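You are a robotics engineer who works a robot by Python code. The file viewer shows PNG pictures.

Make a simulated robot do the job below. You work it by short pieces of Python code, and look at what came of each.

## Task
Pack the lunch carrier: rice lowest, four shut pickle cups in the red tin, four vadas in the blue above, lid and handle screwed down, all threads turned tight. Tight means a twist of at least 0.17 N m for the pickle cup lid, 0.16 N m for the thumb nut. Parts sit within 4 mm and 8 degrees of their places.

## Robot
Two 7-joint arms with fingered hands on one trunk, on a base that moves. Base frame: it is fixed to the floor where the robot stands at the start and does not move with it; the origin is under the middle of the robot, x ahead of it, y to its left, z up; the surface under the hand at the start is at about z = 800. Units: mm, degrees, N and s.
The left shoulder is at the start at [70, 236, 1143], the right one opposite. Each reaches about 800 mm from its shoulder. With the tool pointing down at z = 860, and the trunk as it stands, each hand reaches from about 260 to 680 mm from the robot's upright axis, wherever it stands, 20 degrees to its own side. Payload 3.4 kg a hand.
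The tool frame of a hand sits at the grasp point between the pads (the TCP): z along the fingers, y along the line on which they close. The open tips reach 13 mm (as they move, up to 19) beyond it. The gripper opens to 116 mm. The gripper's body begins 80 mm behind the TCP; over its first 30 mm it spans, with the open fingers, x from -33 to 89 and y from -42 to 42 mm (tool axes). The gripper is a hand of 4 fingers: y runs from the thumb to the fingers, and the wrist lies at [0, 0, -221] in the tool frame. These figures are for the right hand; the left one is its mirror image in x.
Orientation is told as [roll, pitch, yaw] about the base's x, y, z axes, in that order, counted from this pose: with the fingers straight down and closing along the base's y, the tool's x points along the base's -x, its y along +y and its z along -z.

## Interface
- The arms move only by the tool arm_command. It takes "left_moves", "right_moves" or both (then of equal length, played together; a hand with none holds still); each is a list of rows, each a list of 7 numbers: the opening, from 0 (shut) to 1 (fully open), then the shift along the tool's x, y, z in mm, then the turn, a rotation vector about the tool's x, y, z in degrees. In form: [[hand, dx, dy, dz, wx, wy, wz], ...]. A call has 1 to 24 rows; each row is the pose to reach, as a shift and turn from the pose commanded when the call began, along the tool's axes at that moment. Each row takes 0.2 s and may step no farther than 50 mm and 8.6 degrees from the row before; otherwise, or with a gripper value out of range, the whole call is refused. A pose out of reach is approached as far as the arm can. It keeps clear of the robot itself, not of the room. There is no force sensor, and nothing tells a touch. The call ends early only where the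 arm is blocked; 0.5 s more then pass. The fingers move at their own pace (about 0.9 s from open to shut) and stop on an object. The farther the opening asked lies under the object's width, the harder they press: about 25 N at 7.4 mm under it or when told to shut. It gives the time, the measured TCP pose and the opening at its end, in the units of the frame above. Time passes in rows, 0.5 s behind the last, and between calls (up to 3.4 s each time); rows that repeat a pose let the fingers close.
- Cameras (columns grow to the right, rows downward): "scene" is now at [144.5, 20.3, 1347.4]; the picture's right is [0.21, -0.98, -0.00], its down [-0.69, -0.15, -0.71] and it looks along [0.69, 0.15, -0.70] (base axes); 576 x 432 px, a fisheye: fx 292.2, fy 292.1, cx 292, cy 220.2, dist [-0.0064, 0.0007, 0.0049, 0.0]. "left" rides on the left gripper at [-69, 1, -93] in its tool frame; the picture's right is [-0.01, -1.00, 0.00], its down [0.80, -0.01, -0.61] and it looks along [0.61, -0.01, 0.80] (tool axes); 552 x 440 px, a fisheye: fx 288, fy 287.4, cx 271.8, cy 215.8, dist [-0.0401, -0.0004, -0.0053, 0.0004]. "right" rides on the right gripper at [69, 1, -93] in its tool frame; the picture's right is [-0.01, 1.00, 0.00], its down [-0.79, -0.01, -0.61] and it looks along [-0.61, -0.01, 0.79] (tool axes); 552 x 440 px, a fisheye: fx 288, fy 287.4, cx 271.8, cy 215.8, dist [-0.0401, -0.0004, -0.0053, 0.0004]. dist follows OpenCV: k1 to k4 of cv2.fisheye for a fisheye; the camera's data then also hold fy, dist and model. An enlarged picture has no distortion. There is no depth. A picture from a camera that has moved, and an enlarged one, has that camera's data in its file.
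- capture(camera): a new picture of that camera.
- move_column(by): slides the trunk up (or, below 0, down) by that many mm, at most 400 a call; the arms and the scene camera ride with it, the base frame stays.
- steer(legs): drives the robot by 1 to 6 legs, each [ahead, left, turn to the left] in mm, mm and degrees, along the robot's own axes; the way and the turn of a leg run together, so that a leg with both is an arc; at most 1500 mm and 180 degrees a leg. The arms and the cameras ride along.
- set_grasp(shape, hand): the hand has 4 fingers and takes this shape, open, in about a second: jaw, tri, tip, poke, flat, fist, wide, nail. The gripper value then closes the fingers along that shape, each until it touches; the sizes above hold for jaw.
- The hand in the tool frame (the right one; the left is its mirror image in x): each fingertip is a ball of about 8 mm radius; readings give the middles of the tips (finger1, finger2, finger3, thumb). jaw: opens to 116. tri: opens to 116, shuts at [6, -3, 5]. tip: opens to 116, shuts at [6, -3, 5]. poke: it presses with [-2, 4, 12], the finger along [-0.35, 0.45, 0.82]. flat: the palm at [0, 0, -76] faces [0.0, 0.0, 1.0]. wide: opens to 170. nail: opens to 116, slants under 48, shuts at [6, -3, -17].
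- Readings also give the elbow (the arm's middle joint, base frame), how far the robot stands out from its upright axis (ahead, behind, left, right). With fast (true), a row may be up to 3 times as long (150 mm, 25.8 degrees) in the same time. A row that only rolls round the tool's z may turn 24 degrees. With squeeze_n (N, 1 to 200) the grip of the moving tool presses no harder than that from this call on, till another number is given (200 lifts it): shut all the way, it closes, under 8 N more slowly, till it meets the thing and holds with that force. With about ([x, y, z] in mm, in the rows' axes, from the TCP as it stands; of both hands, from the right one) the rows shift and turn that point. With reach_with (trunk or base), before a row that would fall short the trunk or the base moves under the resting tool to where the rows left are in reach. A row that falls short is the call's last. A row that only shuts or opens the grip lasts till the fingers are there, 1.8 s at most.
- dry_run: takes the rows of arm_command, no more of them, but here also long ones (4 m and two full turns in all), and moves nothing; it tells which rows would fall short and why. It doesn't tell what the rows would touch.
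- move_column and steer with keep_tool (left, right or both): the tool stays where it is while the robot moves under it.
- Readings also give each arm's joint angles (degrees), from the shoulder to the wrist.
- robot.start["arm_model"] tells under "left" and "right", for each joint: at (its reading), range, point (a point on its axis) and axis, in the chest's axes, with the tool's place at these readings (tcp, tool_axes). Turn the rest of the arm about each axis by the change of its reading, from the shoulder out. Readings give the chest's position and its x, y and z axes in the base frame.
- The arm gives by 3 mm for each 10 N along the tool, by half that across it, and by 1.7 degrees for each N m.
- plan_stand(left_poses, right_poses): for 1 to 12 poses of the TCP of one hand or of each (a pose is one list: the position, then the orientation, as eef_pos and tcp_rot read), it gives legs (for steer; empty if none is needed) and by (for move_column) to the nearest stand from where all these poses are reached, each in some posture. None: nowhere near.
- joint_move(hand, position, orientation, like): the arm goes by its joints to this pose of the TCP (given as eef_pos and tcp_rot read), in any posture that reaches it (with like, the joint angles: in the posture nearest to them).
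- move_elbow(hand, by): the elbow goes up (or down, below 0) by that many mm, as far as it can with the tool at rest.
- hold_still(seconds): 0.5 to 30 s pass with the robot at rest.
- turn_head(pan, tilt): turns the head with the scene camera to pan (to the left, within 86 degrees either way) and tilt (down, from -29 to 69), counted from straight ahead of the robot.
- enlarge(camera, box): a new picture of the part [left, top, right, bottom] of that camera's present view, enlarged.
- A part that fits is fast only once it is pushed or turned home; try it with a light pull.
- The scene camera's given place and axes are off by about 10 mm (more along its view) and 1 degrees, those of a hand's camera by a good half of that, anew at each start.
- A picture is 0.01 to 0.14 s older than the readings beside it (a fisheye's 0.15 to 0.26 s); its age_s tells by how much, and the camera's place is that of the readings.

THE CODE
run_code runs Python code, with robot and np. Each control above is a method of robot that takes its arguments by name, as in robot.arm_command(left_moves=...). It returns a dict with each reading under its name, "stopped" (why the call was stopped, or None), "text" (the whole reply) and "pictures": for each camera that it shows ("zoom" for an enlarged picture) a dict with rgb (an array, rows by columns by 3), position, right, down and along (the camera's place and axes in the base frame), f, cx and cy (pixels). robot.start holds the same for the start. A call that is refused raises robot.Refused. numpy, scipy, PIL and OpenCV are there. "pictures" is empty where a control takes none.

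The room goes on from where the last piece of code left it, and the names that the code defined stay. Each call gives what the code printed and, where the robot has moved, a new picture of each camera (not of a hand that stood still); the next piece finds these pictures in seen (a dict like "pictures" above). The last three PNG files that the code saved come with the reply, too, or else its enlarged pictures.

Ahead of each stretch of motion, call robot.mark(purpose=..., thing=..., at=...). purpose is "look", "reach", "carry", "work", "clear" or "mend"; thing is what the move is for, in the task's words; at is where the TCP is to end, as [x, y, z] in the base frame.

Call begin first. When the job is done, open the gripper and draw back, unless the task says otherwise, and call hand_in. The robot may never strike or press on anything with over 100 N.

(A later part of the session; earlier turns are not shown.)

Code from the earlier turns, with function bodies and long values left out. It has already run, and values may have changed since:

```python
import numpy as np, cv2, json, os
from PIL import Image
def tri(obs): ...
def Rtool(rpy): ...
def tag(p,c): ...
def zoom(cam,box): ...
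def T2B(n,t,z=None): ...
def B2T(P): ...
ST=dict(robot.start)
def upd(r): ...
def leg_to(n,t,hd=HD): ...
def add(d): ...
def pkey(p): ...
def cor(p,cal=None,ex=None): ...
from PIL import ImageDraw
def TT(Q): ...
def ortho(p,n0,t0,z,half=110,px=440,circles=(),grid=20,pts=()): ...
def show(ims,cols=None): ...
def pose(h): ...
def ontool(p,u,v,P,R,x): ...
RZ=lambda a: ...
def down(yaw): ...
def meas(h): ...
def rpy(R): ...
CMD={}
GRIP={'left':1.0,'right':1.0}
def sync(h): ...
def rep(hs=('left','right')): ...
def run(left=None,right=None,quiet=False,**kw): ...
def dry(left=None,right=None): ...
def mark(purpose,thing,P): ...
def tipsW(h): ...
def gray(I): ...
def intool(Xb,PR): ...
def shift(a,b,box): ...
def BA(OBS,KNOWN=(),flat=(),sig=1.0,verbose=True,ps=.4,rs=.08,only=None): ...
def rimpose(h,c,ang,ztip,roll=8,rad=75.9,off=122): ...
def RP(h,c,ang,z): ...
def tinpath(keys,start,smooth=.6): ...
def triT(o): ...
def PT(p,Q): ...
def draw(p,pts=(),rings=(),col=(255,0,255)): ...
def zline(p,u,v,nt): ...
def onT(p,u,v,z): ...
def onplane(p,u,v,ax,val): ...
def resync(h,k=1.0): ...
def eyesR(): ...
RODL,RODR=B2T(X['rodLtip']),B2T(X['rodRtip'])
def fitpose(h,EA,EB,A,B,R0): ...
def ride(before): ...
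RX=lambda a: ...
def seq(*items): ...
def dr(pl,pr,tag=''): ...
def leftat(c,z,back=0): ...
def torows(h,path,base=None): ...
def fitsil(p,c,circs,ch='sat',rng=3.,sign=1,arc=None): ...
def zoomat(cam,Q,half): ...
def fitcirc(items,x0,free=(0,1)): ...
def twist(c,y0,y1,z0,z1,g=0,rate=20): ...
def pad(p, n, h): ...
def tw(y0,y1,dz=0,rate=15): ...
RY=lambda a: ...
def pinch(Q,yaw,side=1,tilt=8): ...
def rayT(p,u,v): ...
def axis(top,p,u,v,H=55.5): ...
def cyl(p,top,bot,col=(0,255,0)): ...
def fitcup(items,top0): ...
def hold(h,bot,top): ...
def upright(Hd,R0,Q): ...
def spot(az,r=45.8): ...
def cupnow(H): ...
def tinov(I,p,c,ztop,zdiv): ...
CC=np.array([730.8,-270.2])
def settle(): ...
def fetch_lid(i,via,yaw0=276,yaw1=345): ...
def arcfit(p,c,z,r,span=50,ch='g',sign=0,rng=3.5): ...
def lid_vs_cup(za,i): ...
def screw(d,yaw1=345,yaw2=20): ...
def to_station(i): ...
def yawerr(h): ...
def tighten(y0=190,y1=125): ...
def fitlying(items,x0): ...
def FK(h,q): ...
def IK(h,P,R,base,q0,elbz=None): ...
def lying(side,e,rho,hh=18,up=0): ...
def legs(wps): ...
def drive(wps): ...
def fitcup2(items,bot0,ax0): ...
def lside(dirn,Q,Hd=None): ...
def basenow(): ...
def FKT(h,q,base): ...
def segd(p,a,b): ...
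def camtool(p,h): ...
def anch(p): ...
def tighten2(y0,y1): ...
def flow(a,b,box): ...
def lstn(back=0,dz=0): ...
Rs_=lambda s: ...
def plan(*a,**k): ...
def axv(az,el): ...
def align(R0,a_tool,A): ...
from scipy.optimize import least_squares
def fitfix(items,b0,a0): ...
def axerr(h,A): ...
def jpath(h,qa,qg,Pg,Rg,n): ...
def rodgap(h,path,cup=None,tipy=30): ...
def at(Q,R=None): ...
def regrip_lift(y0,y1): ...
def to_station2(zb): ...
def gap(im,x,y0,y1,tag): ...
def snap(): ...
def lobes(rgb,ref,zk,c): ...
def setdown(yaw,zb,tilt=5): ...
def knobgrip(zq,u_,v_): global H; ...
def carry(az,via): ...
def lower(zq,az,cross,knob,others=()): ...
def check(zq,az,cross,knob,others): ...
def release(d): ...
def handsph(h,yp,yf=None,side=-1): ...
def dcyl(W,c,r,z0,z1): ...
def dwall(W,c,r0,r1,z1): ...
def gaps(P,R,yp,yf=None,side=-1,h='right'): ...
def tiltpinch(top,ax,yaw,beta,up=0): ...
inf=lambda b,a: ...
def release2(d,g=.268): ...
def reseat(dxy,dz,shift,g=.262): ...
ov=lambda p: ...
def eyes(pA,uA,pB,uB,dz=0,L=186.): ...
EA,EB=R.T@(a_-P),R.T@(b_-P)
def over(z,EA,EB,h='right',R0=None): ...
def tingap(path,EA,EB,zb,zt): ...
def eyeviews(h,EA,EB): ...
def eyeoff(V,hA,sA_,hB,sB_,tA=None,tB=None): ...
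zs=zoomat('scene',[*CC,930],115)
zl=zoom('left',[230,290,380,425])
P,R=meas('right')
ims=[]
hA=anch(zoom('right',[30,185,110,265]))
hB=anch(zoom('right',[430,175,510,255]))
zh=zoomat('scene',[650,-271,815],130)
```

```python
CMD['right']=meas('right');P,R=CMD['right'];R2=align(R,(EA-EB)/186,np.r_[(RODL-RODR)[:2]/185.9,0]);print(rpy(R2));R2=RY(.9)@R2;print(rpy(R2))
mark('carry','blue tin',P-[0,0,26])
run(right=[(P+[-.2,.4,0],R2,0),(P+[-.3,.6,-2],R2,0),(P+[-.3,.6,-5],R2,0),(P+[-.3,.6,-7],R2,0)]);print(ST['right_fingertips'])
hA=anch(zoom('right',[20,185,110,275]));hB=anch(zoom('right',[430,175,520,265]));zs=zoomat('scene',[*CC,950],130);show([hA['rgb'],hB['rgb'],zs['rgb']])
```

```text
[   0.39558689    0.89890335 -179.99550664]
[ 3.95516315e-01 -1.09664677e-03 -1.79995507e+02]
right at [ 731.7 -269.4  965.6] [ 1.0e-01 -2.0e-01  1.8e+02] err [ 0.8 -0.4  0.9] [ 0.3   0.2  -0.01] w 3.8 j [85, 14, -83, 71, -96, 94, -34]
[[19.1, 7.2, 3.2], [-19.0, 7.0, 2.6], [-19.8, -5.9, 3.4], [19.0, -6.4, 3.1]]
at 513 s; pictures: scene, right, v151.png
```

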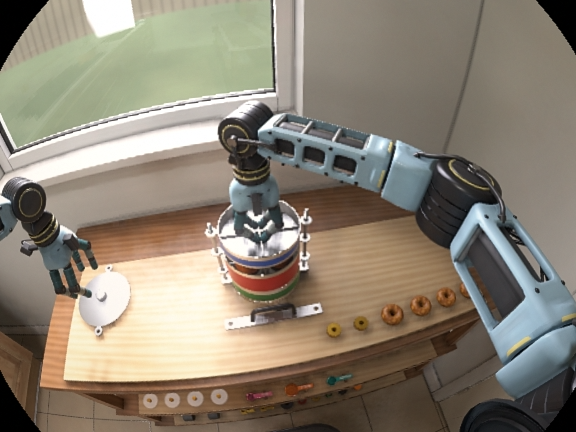

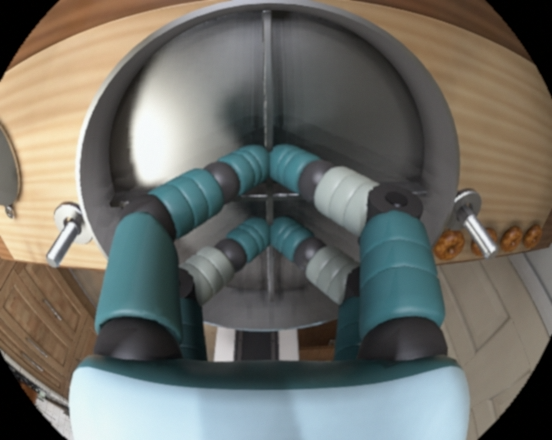

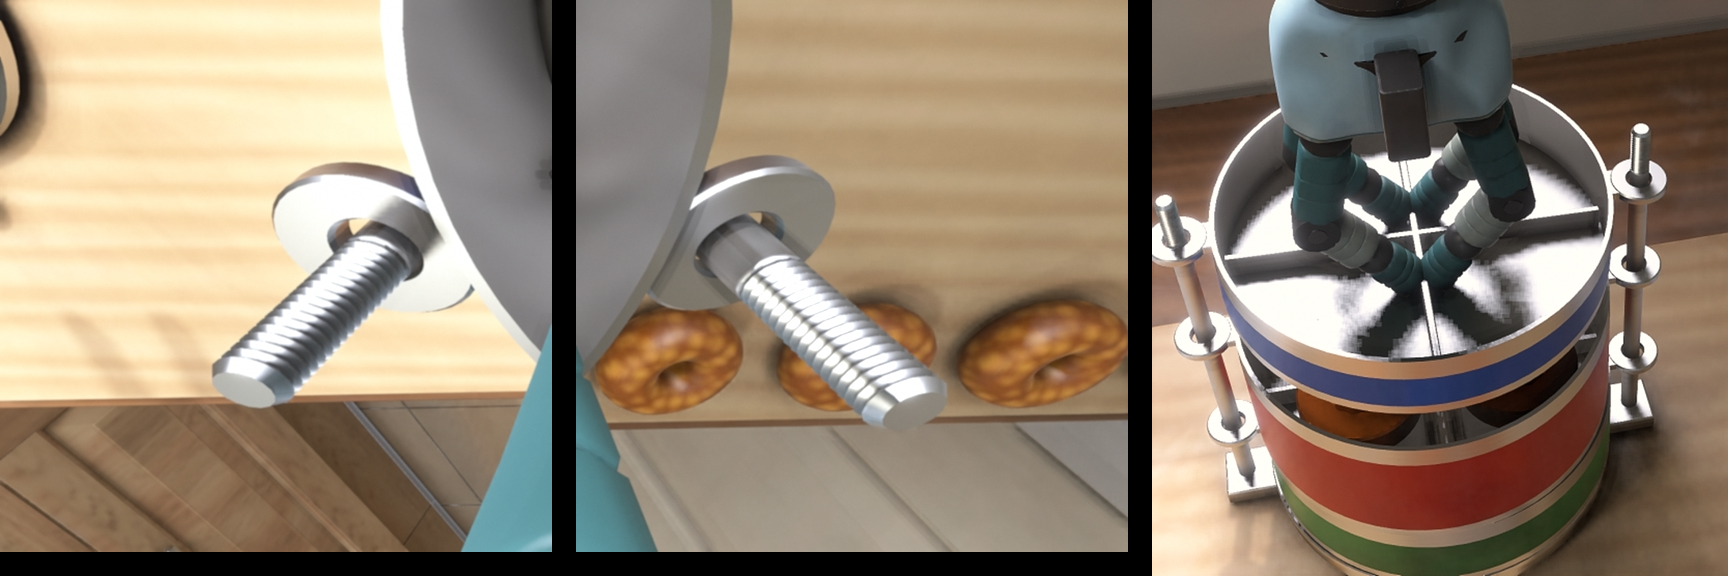

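```python
ims=[]
for ro in(RODL,RODR):
    p=tag(robot.capture(camera='scene')['pictures']['scene'],'scene');u_,v_=PT(p,[*ro[:2],980])[0];ims.append(zoom('scene',[u_-16,v_-16,u_+16,v_+16]))
P,R=meas('right');show([draw(ims[0],pts=[RODL,P+R@EA]),draw(ims[1],pts=[RODR,P+R@EB]),draw(hA,pts=[RODL,P+R@EA]),draw(hB,pts=[RODR,P+R@EB])],2)
```

```text
at 513 s; pictures: v152.png
```

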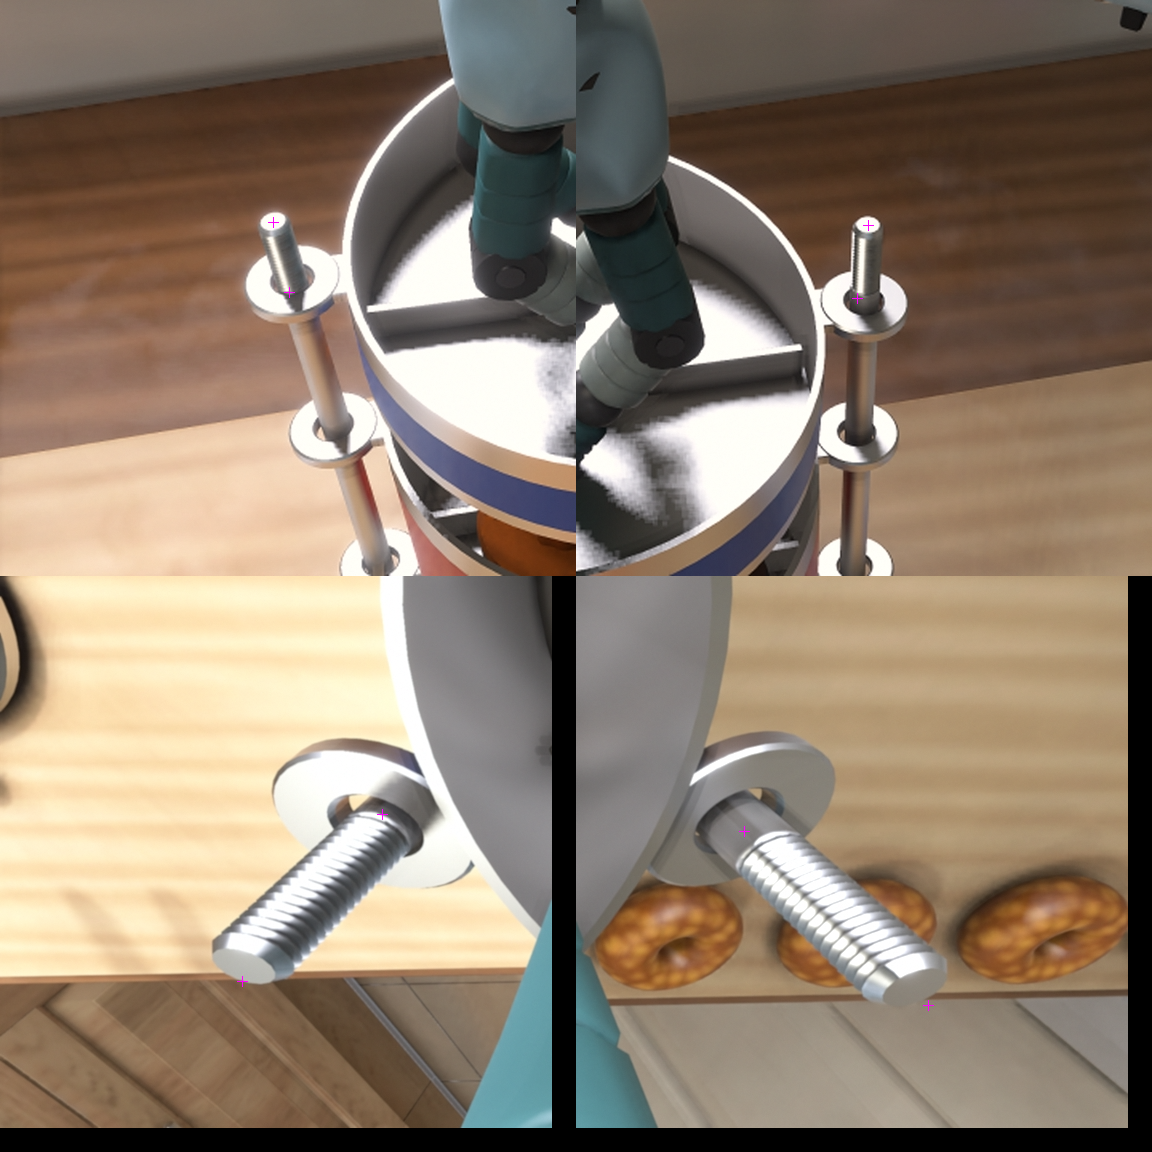

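```python
A,e1=triT([(hA,375,247),(ims[0],293,280)]);B,e2=triT([(hB,162,247),(ims[1],288,301)]);print(A,e1,B,e2,np.linalg.norm(A-B))
tA,e1=triT([(hA,247,389),(ims[0],273,221)]);tB,e2=triT([(hB,335,410),(ims[1],292,225)]);print('tips',tA,e1,tB,e2)
print('thread ends',triT([(hA,378,257),(ims[0],291,278)]),triT([(hB,192,277),(ims[1],290,282)]))
print('red eyelets',onT(ims[0],333,428,922),onT(ims[1],282,434,922))
```

```text
[ 734.2 -178.   979.5] [0. 0.] [ 734.  -363.7  973.5] [0.7 0.7] 185.7970128931033
tips [ 732.8 -178.  1002.5] [0.3 0.3] [ 733.4 -363.7 1002.1] [0.8 0.8]
thread ends (array([ 733.4, -178.1,  980.7]), array([0.5, 0.5])) (array([ 734.1, -363.7,  980.1]), array([1.2, 1.2]))
red eyelets [ 731.5 -176.9  922. ] [ 731.8 -363.7  922. ]
at 513 s; pictures: none, as the robot has not moved
```

```python
P,R=CMD['right'];R3=RX(-1.6)@R;print(rpy(R),rpy(R3),(R3@R.T@np.array([0,93,0])))
Q=P+[-.7,0,0]
run(right=[(Q+[0,0,-1],R3,0),(Q+[0,0,-3],R3,0),(Q+[0,0,-5],R3,0)]);print(ST['right_fingertips'])
def eyelook(h='right',z=970):
    o=[]
    for ro in(RODL,RODR):
        p=tag(robot.capture(camera='scene')['pictures']['scene'],'scene');u_,v_=PT(p,[*ro[:2],z])[0];o.append(zoom('scene',[u_-16,v_-16,u_+16,v_+16]))
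    o+=[anch(zoom(h,[20,185,110,275])),anch(zoom(h,[430,175,520,265]))];show([p['rgb'] for p in o],2);return o
o=eyelook()
```

```text
[ 3.95516315e-01 -1.09664677e-03 -1.79995507e+02] [ 1.99551631e+00 -1.22166575e-03 -1.79995540e+02] [ 4.70686457e-15  9.29637407e+01 -2.59671240e+00]
right at [ 729.5 -269.6  961. ] [  1.7   0.  180. ] err [-0.7 -0.5  1.3] [ 0.3 -0.  -0. ] w 3.8 j [85, 12, -84, 70, -97, 94, -33]
[[19.1, 7.2, 3.2], [-19.0, 7.0, 2.6], [-19.8, -5.9, 3.4], [19.3, -5.6, 1.3]]
at 514 s; pictures: scene, right, v153.png
```

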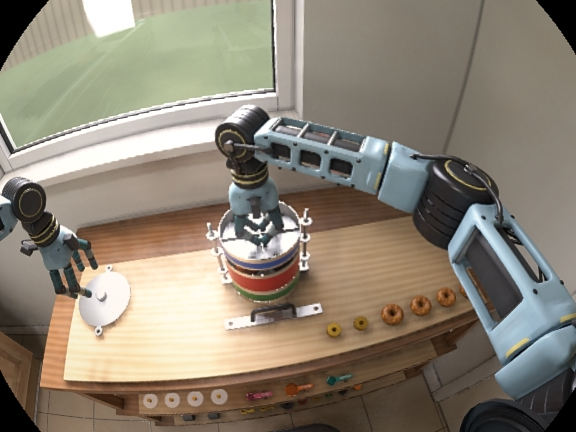

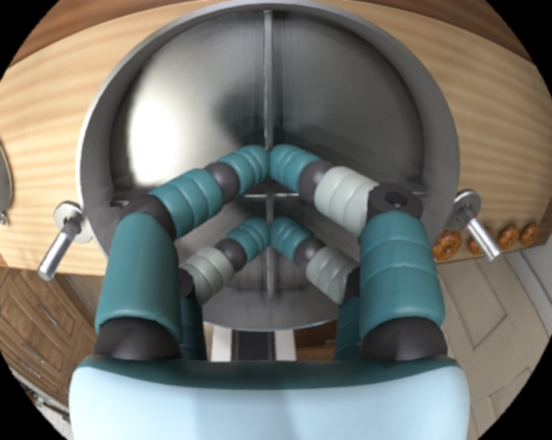

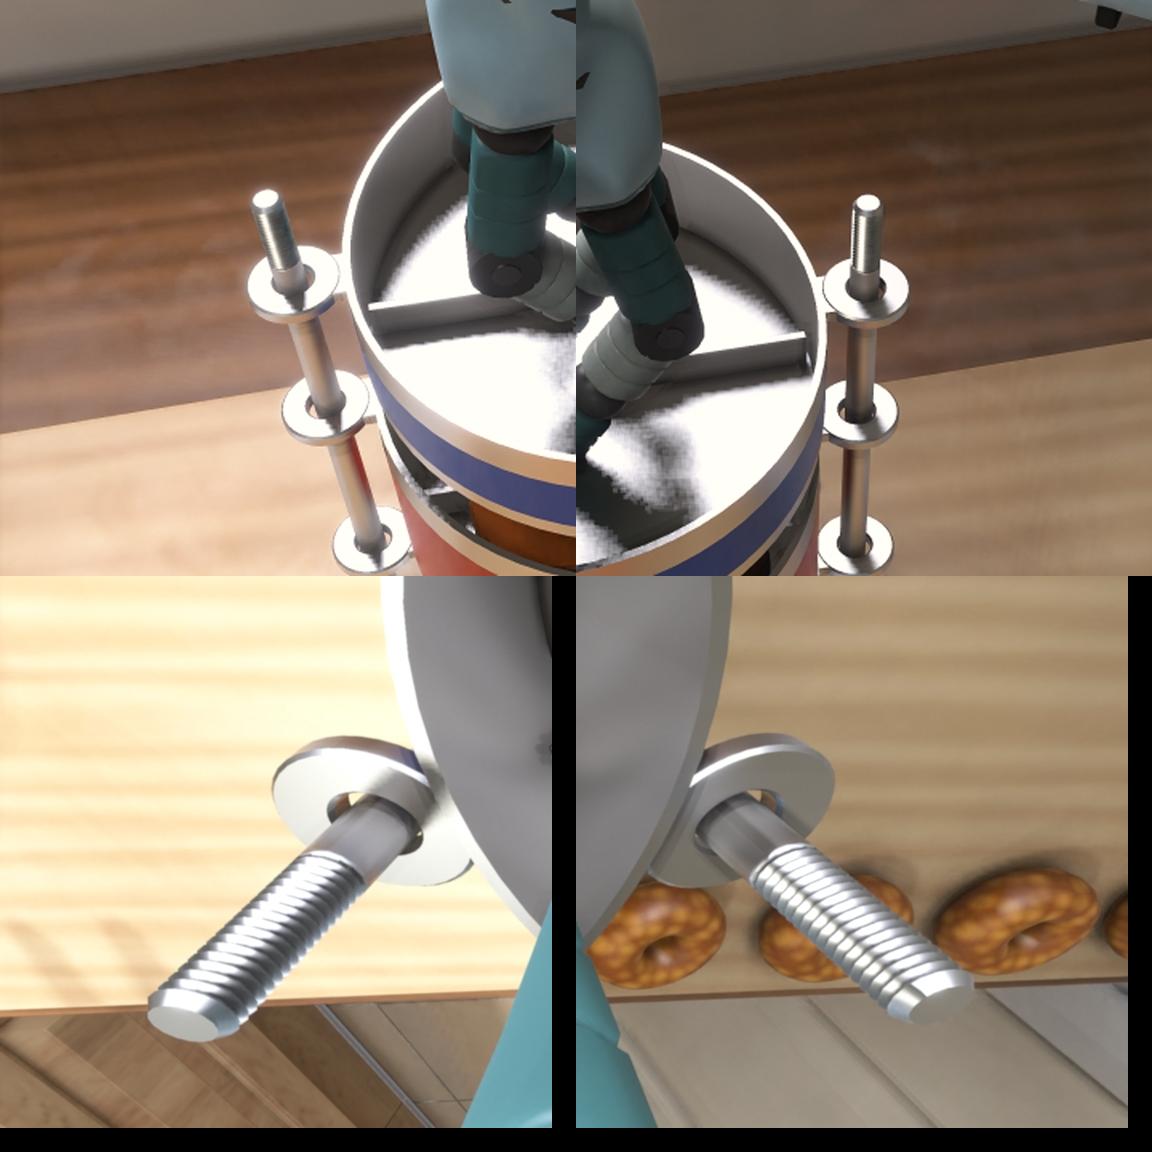

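```python
P,R=CMD['right'];Q=P+[-1.1,.3,-15]
run(right=plan('right',[(Q+[0,0,6],None,0,20),(Q,None,0,10)],smooth=.3));print(ST['right_fingertips'])
o=eyelook(z=950);zl=zoom('left',[235,320,365,425]);show([zl['rgb']])
```

```text
right at [ 728.7 -268.2  945. ] [ 1.700e+00 -1.000e-01 -1.799e+02] err [-0.4  0.5  0.3] [0.3 0.1 0.1] w 3.5 j [84, 13, -85, 70, -98, 93, -33]
[[18.7, 5.3, 3.1], [-19.0, 7.0, 2.6], [-19.8, -5.9, 3.4], [20.0, -6.1, 3.0]]
at 515 s; pictures: scene, right, v154.png, v155.png
```

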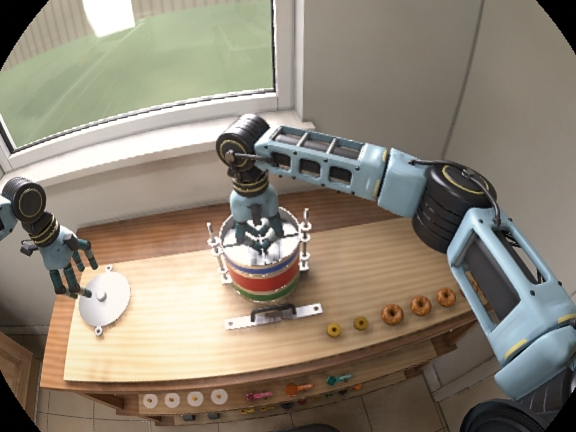

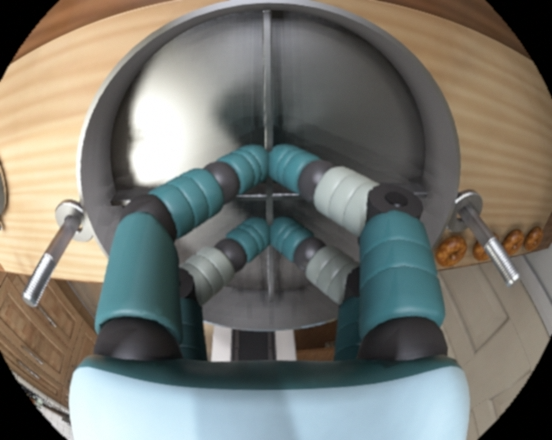

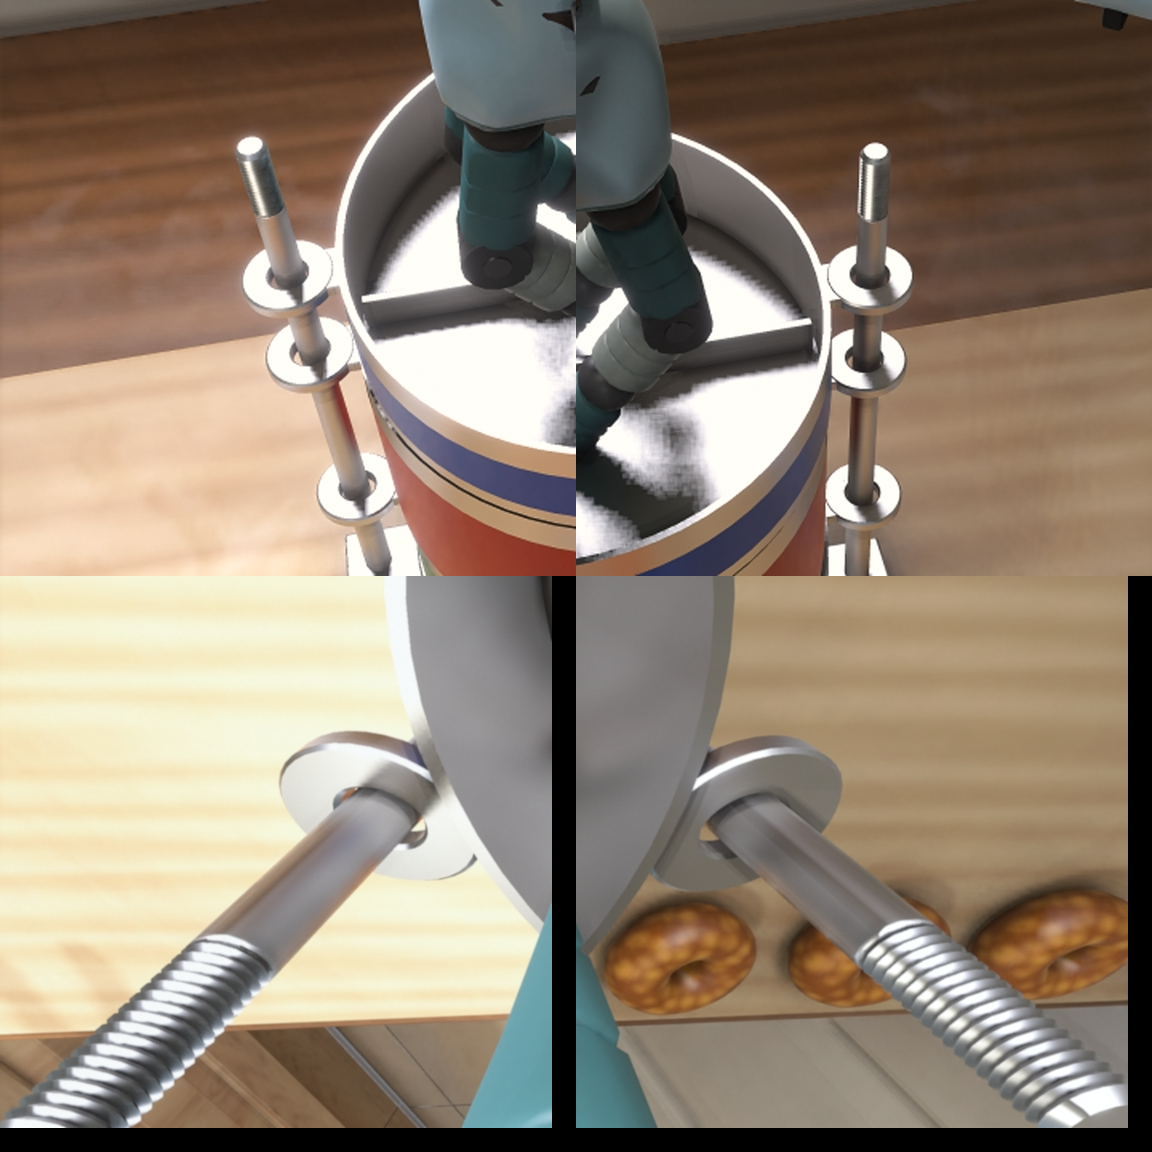

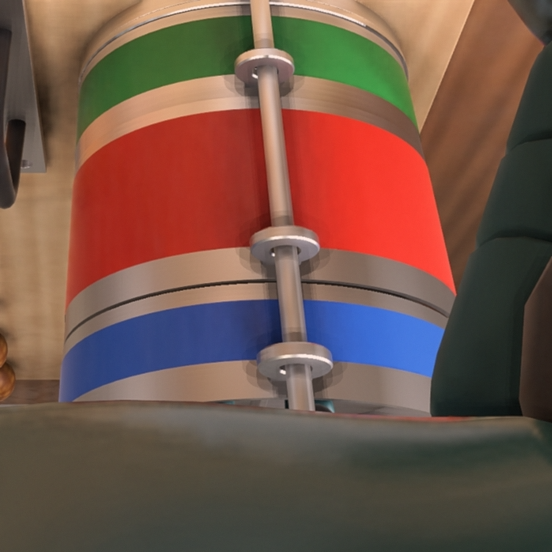

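```python
VD=[np.array([555.,t]) for t in(-515,-582,-650,-717)]
zv=[zoomat('scene',[*v,819],42) for v in VD]
def torus(p,c,Rm=16.,r=10.,col=(0,255,0),I=None):
    I=I or Image.fromarray(p['rgb'].copy());a=np.linspace(0,2*np.pi,90);b=np.linspace(0,2*np.pi,24)
    Q=np.array([[c[0]+(Rm+r*np.cos(v))*np.cos(w),c[1]+(Rm+r*np.cos(v))*np.sin(w),c[2]+r*np.sin(v)] for w in a for v in b]);uv=PT(p,Q)
    hull=cv2.convexHull(uv.astype(np.float32))[:,0];d=ImageDraw.Draw(I);d.line([tuple(q) for q in hull]+[tuple(hull[0])],fill=col);return I
show([torus(p,[*v,819]) for p,v in zip(zv,VD)],2)
```

```text
at 515 s; pictures: v156.png
```

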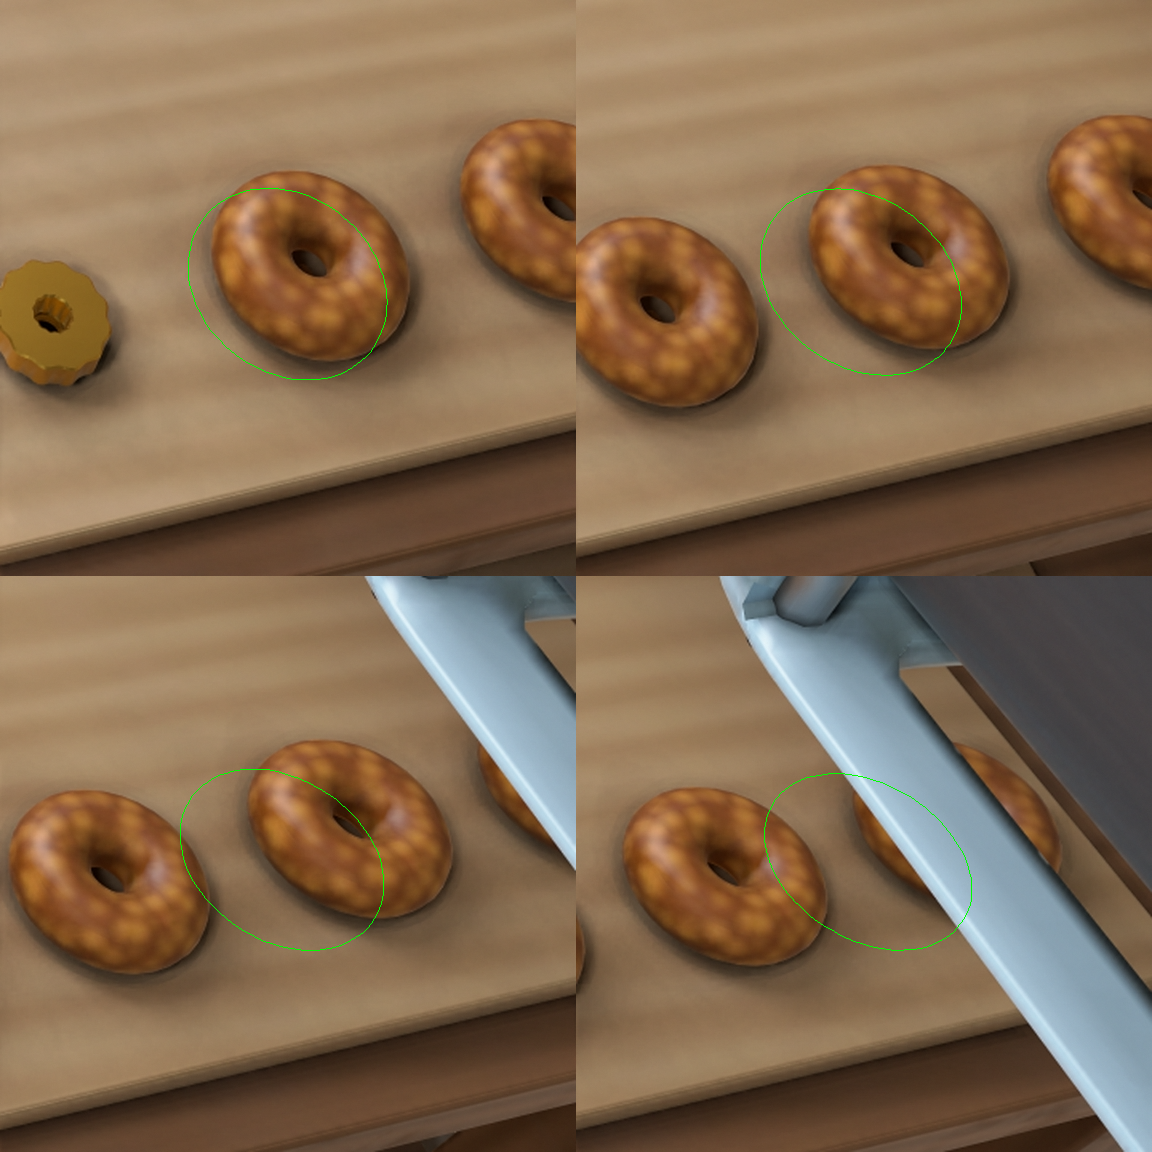

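```python
def tbox(p,c,Rm,r):
    a=np.linspace(0,2*np.pi,120)[:,None];b=np.linspace(0,2*np.pi,36)[None,:];rr=Rm+r*np.cos(b)
    Q=np.stack([c[0]+rr*np.cos(a),c[1]+rr*np.sin(a),809+r+r*np.sin(b)+0*a],-1).reshape(-1,3);uv=PT(p,Q);return np.r_[uv.min(0),uv.max(0)]
bx=[(212,171,410,361),(234,165,433,349),(248,164,453,342)]
s=least_squares(lambda x:np.concatenate([tbox(zv[i],x[2*i:2*i+2],x[6],x[7])-bx[i] for i in range(3)]),[558,-522,558,-597,558,-672,16,10]);print(s.x.round(1),s.fun.round(1))
VD=[s.x[2*i:2*i+2] for i in range(3)];VD.append(VD[2]+(VD[2]-VD[0])/2);VR,Vr=s.x[6:];print(VD)
zr=anch(zoom('right',[425,205,552,290]));I=None
for v in VD: I=torus(zr,[*v,809+Vr],VR,Vr,I=I)
show([torus(p,[*v,809+Vr],VR,Vr) for p,v in zip(zv,VD)][::3]+[I])
```

```text
[ 557.8 -522.8  558.3 -598.   558.7 -673.2   14.    11.7] [ 0.2  0.1 -0.2 -0.1 -0.7 -0.   0.6 -0.   0.5 -0.2 -0.5  0.2]
[array([ 557.80413428, -522.78567997]), array([ 558.26026066, -598.02021534]), array([ 558.67582718, -673.15544183]), array([ 559.11167363, -748.34032277])]
at 515 s; pictures: v157.png
```

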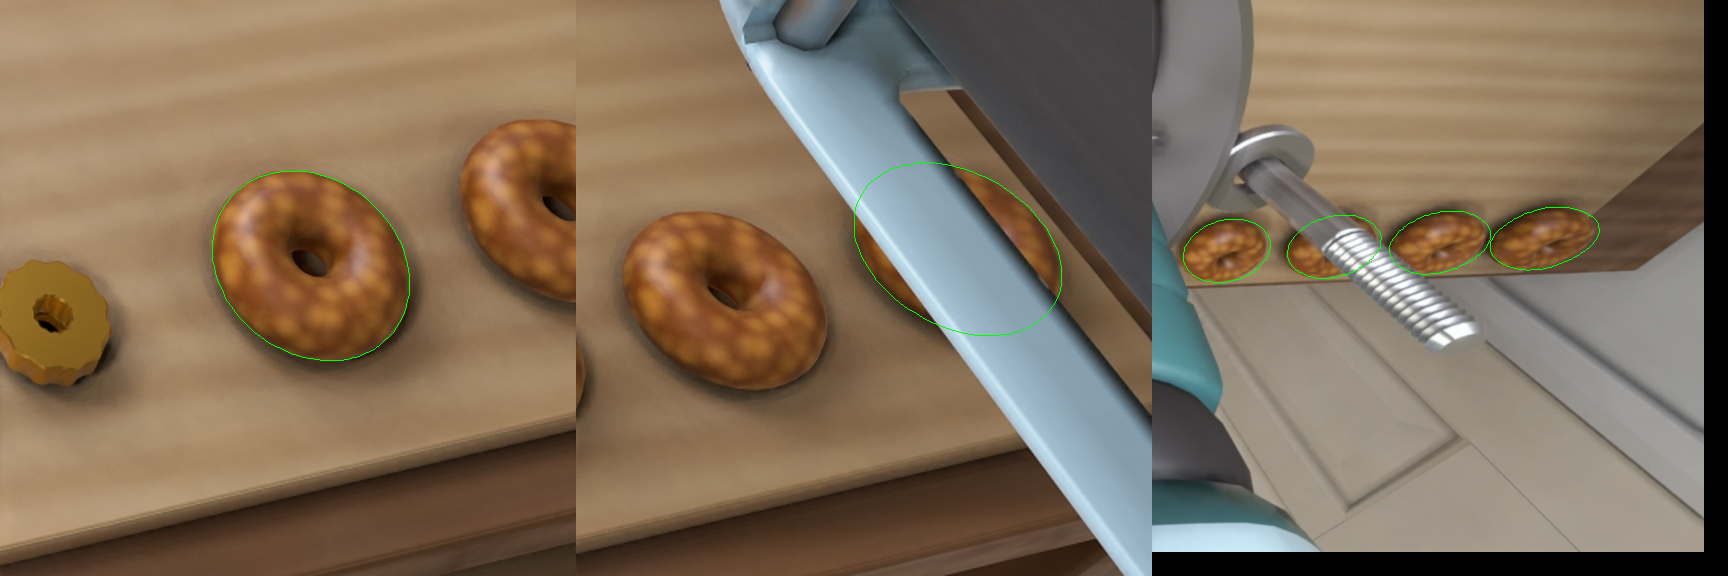

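```python
BF=930.;BC=CC.copy()
def gapsB(P,R,yp,yf,side,others,h='right'):
    C_,rad=handsph(h,yp,yf,side);W=P+C_@R.T
    o={'wall':dwall(W,BC,77,79.3,960),'rod':np.minimum(dcyl(W,RODL[:2],4,810,1003.7),dcyl(W,RODR[:2],4,810,1003.7))}
    q=W[:,:2]-BC;dd=np.minimum(abs(q[:,0]),abs(q[:,1]))-1.4;o['div']=np.minimum(np.hypot(np.maximum(dd,0),np.maximum(W[:,2]-BF-10,0)),W[:,2]-BF)
    o['vada']=np.min([np.hypot(np.linalg.norm(W[:,:2]-c,axis=1)-14.3,W[:,2]-BF-11.4)-11.4 for c in others]+[W[:,2]*0+99],axis=0)
    return {k:round(float((v-rad).min()),1) for k,v in o.items()}
for others,drops in(([],(8,11,14)),([spot(45),spot(225)],(17,20,23))):
  for drop in drops:
    for tl in(0,4,8):
        best=max(((min(min(gapsB(*pinch([*spot(135),BF+10.5+drop],135-dl,-1,tl),36.5,yf,-1,others).values()) for yf in(8,22,36.5)),dl) for dl in range(0,20,2)))
        print('neighbours' if others else 'alone',drop,tl,best,gapsB(*pinch([*spot(135),BF+10.5+drop],135-best[1],-1,tl),36.5,36.5,-1,others))
```

```text
alone 8 0 (-1.1, 0) {'wall': 4.3, 'rod': 3.0, 'div': -0.0, 'vada': 59.0}
alone 8 4 (-0.5, 0) {'wall': 3.6, 'rod': -0.5, 'div': -0.5, 'vada': 59.0}
alone 8 8 (-1.2, 8) {'wall': -1.2, 'rod': 4.8, 'div': -1.2, 'vada': 59.0}
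alone 11 0 (1.2, 6) {'wall': 2.0, 'rod': 9.7, 'div': 1.2, 'vada': 59.0}
alone 11 4 (1.6, 2) {'wall': 3.3, 'rod': 1.7, 'div': 1.6, 'vada': 59.0}
alone 11 8 (0.8, 6) {'wall': 0.8, 'rod': 2.6, 'div': 1.8, 'vada': 59.0}
alone 14 0 (4.2, 4) {'wall': 4.3, 'rod': 7.5, 'div': 4.2, 'vada': 59.0}
alone 14 4 (3.8, 4) {'wall': 3.8, 'rod': 4.0, 'div': 4.5, 'vada': 59.0}
alone 14 8 (2.4, 6) {'wall': 2.4, 'rod': 2.7, 'div': 4.8, 'vada': 59.0}
neighbours 17 0 (-5.1, 18) {'wall': -0.1, 'rod': 23.2, 'div': 7.2, 'vada': -4.7}
neighbours 17 4 (-2.4, 18) {'wall': -0.0, 'rod': 19.7, 'div': 6.9, 'vada': -2.2}
neighbours 17 8 (0.4, 16) {'wall': 1.0, 'rod': 14.1, 'div': 6.7, 'vada': 0.4}
neighbours 20 0 (-2.3, 18) {'wall': -0.1, 'rod': 23.7, 'div': 10.2, 'vada': -2.0}
neighbours 20 4 (0.4, 16) {'wall': 0.8, 'rod': 18.1, 'div': 9.9, 'vada': 0.4}
neighbours 20 8 (2.5, 12) {'wall': 2.8, 'rod': 10.4, 'div': 9.8, 'vada': 2.5}
neighbours 23 0 (0.5, 16) {'wall': 1.0, 'rod': 21.8, 'div': 13.2, 'vada': 0.5}
neighbours 23 4 (2.9, 10) {'wall': 3.7, 'rod': 12.9, 'div': 13.1, 'vada': 2.9}
neighbours 23 8 (5.2, 6) {'wall': 5.7, 'rod': 5.7, 'div': 13.2, 'vada': 5.2}
at 515 s; pictures: none, as the robot has not moved
```

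```python
import inspect
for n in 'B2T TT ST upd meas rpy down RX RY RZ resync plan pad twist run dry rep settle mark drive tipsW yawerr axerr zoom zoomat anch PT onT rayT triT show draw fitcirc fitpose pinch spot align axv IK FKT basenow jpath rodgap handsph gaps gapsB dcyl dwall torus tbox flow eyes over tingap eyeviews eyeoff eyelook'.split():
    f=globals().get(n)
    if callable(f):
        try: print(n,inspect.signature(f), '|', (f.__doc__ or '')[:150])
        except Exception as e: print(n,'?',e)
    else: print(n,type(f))
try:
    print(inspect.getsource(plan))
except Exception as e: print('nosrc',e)
print(CMD,GRIP)
print(meas('right'))
```

```text
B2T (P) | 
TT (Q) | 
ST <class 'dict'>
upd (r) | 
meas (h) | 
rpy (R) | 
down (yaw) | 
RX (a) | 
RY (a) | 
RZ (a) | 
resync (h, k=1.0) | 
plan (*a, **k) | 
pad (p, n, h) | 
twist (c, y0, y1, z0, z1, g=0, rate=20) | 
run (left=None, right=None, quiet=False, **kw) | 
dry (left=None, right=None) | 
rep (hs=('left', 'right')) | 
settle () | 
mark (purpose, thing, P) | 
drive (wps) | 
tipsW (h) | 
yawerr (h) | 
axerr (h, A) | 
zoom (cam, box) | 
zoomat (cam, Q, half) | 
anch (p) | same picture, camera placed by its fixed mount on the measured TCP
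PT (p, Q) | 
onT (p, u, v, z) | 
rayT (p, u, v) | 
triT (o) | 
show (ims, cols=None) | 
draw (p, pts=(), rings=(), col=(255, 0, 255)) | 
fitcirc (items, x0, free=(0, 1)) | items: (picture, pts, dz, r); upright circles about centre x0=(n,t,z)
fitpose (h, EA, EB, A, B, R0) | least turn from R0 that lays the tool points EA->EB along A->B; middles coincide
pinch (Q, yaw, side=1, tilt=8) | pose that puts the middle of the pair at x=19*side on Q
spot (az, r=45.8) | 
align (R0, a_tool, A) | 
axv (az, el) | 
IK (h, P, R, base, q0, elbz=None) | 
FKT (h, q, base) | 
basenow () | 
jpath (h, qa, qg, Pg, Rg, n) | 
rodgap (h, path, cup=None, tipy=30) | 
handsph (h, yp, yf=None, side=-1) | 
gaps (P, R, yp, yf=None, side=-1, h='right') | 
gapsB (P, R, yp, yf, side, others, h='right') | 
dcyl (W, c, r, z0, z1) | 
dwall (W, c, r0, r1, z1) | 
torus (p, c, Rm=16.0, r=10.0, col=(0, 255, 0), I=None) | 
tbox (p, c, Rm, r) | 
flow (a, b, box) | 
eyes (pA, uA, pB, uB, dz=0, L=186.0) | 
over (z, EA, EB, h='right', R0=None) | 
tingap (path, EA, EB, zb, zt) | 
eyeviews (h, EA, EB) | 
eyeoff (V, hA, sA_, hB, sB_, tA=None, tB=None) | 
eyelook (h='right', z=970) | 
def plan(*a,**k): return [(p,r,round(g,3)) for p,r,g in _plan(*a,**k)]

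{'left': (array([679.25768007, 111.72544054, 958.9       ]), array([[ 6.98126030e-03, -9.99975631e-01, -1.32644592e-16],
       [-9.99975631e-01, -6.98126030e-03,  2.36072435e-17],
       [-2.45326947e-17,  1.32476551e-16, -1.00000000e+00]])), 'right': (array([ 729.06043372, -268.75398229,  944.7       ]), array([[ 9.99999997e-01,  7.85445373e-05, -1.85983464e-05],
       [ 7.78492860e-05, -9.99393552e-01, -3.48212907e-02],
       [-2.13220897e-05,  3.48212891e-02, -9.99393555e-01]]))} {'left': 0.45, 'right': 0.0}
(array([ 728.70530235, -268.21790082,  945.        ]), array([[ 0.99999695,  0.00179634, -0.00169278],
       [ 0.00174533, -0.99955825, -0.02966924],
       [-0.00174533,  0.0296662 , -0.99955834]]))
at 515 s; pictures: none, as the robot has not moved
```

```python
b0=zoom('left',[235,320,365,425]); 
mark('carry','blue tin',[729,-268.7,943])
P,R=CMD['right']
run(right=plan('right',[(P+[0,0,-1.8],R,0,8)],smooth=.2))
b1=zoom('left',[235,320,365,425])
show([b0['rgb'],b1['rgb']])
print(b0['rgb'].shape)
```

```text
right at [ 728.8 -268.   944.6] [ 1.700e+00 -1.000e-01 -1.799e+02] err [-0.3  0.7  1.7] [0.3 0.1 0.1] w 3.5 j [84, 12, -85, 70, -98, 93, -33]
(552, 552, 3)
at 516 s; pictures: scene, v158.png
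```

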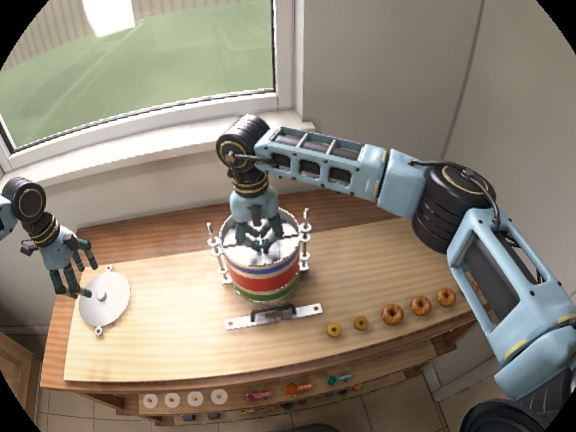

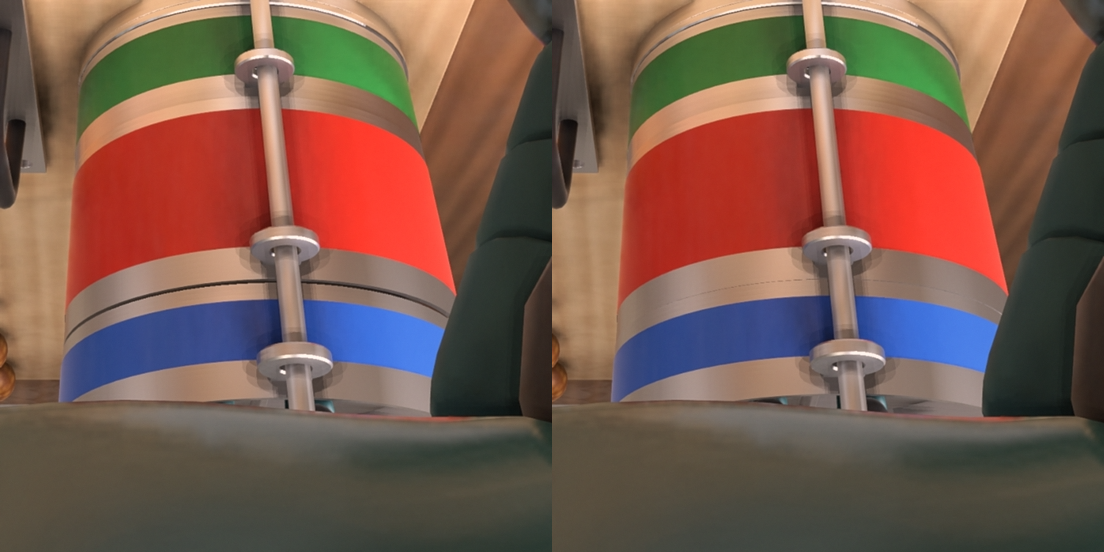

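```python
print(ST['right_elbow'] if 'right_elbow' in ST else [k for k in ST], VD, BF, BC)
bs=basenow()
P,R=CMD['right']
Ph,Rh=pinch([*VD[0][:2],868],90,1,0)
p1=plan('right',[(P+[0,0,1.5],R,.13,8,41,.4)],smooth=.2)
p2=plan('right',[([729,-268.7,985],down(180),.13,120),([712,-285,1025],down(172),.2,200),([610,-420,1005],down(122),.55,240),(Ph+[0,0,30],down(90),.6,240),(Ph,Rh,.6,120)],start=p1[-1][:2],g0=.13)
print(len(p1),len(p2),rodgap('right',p2,tipy=30))
print(dry(right=(p1+p2)[:24]))
for k in range(4):
    for side in (1,-1):
        Pk,Rk=pinch([*VD[k][:2],821],90,side,0);print(k,side,IK('right',Pk,Rk,bs,np.array(ST['right_joint angles'])))
```

```text
[677.3, -282.4, 1163.8] [array([ 557.80413428, -522.78567997]), array([ 558.26026066, -598.02021534]), array([ 558.67582718, -673.15544183]), array([ 559.11167363, -748.34032277])] 930.0 [ 730.8 -270.2]
3 17 (np.float64(21.6), 'row', 0, 'L', 'part', [19, -56, -36])
20 rows; every row is in reach
right fingertips at the last pose, as now bent (base frame): [[698.0, -300.0, 869.0], [684.0, -264.0, 869.0], [697.0, -260.0, 869.0], [710.0, -296.0, 869.0]]
{'stopped': None, 'text': 'every row is in reach\nright fingertips at the last pose, as now bent (base frame): [[698.0, -300.0, 869.0], [684.0, -264.0, 869.0], [697.0, -260.0, 869.0], [710.0, -296.0, 869.0]]', 'every row is in reach': '', 'right fingertips at the last pose, as now bent (base frame)': [[698.0, -300.0, 869.0], [684.0, -264.0, 869.0], [697.0, -260.0, 869.0], [710.0, -296.0, 869.0]], 'pictures': {}}
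0 1 (array([  56.,   71.,  -81.,  123., -112.,   77.,   53.]), np.float64(0.0), array([ 361., -722., 1128.]), array([ 558., -504., 1047.]))
0 -1 (array([  41.,   76.,  -65.,  121., -112.,   76.,   45.]), np.float64(0.0), array([ 333., -731., 1128.]), array([ 558., -542., 1047.]))
1 1 (array([  22.,   79.,  -45.,  119., -111.,   76.,   38.]), np.float64(0.0), array([ 310., -736., 1128.]), array([ 558., -579., 1047.]))
1 -1 (array([   1.,   79.,  -22.,  116., -109.,   76.,   30.]), np.float64(0.0), array([ 291., -739., 1128.]), array([ 558., -617., 1047.]))
2 1 (array([ -14.,   79.,   -6.,  111., -108.,   76.,   22.]), np.float64(0.0), array([ 277., -740., 1128.]), array([ 559., -654., 1047.]))
2 -1 (array([ 121.,   90., -147.,  106.,  -98.,   66.,   17.]), np.float64(0.0), array([ 288., -746., 1176.]), array([ 559., -692., 1047.]))
3 1 (array([ 122.,   92., -147.,  100.,  -96.,   66.,    9.]), np.float64(0.0), array([ 282., -746., 1173.]), array([ 559., -729., 1047.]))
3 -1 (array([ 122.,   92., -147.,   93.,  -92.,   66.,    1.]), np.float64(0.0), array([ 282., -746., 1173.]), array([ 559., -767., 1047.]))
at 516 s; pictures: scene
```

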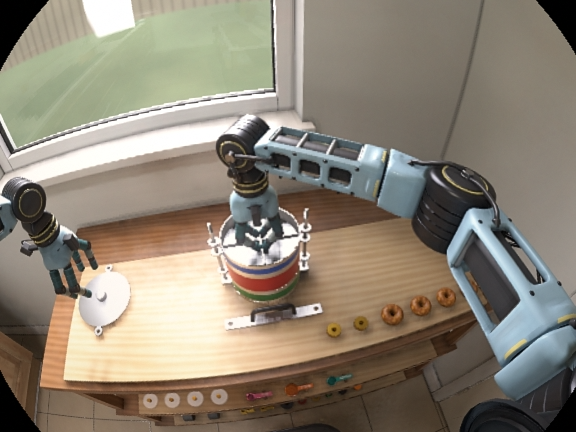

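```python
mark('clear','blue tin',[729,-268.7,985])
run(right=p1+p2[:2],quiet=True)
mark('reach','vada',Ph)
run(right=p2[2:])
b2=zoom('left',[235,320,365,425])
zv=anch(zoomat('right',[*VD[0][:2],820],45))
zs=zoomat('scene',[*BC,945],110)
show([b2['rgb'],torus(zv,[*VD[0][:2],820.4],14.3,11.4),zs['rgb']],3)
```

```text
right at [ 559.5 -505.1  873.5] [ 0.2 -0.4 89.9] err [ 1.7 -1.3  0.8] [ 0.4  0.2 -0.1] w 69.6 j [66, 75, -84, 127, -105, 80, 53]
at 522 s; pictures: scene, right, v159.png
```

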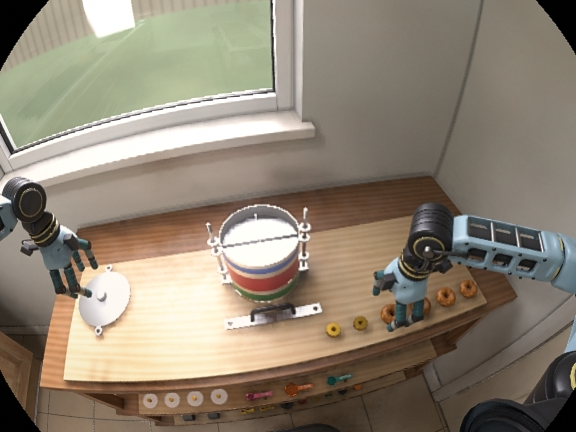

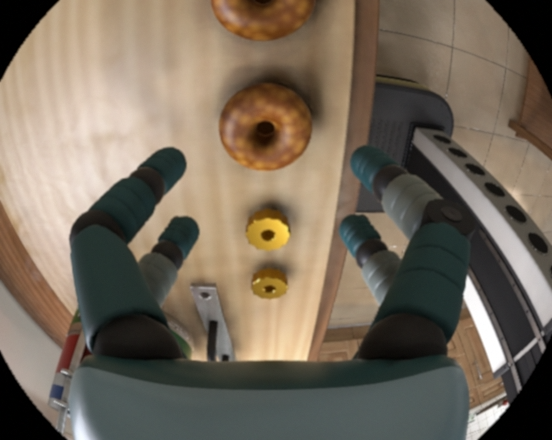

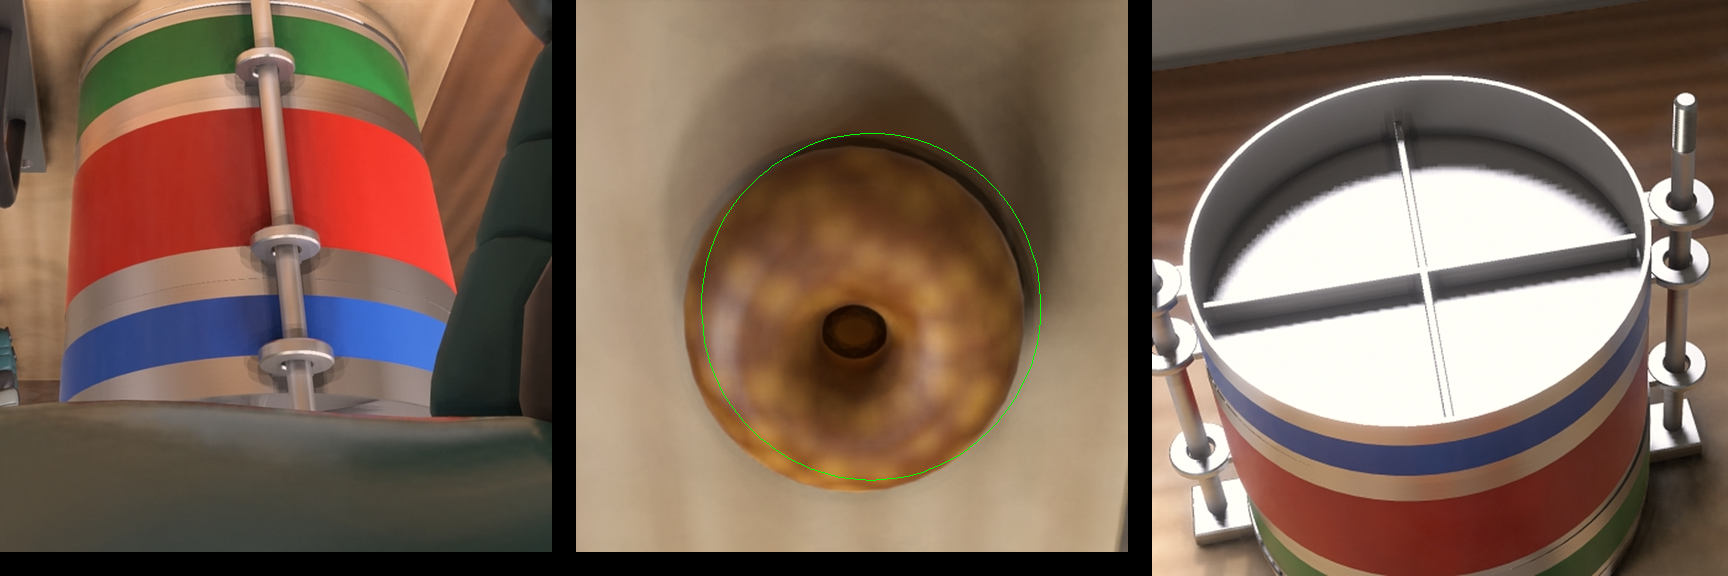

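```python
def vmask(p,c,thr=.62):
    hsv=cv2.cvtColor(cv2.GaussianBlur(p['rgb'],(0,0),1.2),cv2.COLOR_RGB2HSV).astype(float)
    b=tbox2(p,c);m=((hsv[...,1]/255>thr)&(hsv[...,2]>45)).astype(np.uint8)
    m=cv2.morphologyEx(m,cv2.MORPH_OPEN,np.ones((5,5),np.uint8));n,l,st,ce=cv2.connectedComponentsWithStats(m)
    cx,cy=(b[:2]+b[2:])/2;rr=(b[2]-b[0])/2
    keep=[i for i in range(1,n) if np.hypot(*(ce[i]-[cx,cy]))<rr and st[i,4]>200]
    return np.isin(l,keep)
def tpts(c,R=np.eye(3),Rm=14.3,r=11.4):
    a=np.linspace(0,2*np.pi,120)[:,None];b=np.linspace(0,2*np.pi,36)[None,:];rr=Rm+r*np.cos(b)
    return np.array(c,float)+np.stack([rr*np.cos(a),rr*np.sin(a),r*np.sin(b)+0*a],-1).reshape(-1,3)@R.T
def tbox2(p,c):
    uv=PT(p,tpts(c));return np.r_[uv.min(0),uv.max(0)]
def vfit(p,box,c0,free=(0,1)):
    c0=np.array(c0,float);box=np.array(box,float);ok=~np.isnan(box)
    def res(x):
        c=c0.copy();c[list(free)]=x;return (tbox2(p,c)-box)[ok]
    s=least_squares(res,c0[list(free)],diff_step=1e-4);c=c0.copy();c[list(free)]=s.x;return c.round(1),s.fun.round(1)
settle();rep(['right'])
zv=anch(zoomat('right',[*VD[0][:2],820],45))
m=vmask(zv,[*VD[0][:2],820.4]);ys,xs=np.nonzero(m);box=[xs.min(),ys.min(),xs.max(),ys.max()];print(box)
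c,e=vfit(zv,box,[*VD[0][:2],820.4]);print(c,e,vfit(zv,box,c,(0,1,2)))
show([torus(zv,c,14.3,11.4),(m[...,None]*np.ones(3)*255).astype(np.uint8)])
```

```text
right at [ 559.5 -505.1  873.5] [ 0.1 -0.5 89.9] err [ 1.7 -1.3  0.8] [ 0.5  0.1 -0.1] w 69.6 j [66, 75, -84, 127, -105, 80, 53]
[np.int64(117), np.int64(138), np.int64(450), np.int64(483)]
[ 559.4 -522.4  820.4] [-3.2 -0.1  3.2  1. ] (array([ 559.4, -521.9,  818.7]), array([-1.3,  1.2,  1.3, -1.4]))
at 523 s; pictures: scene, v160.png
```

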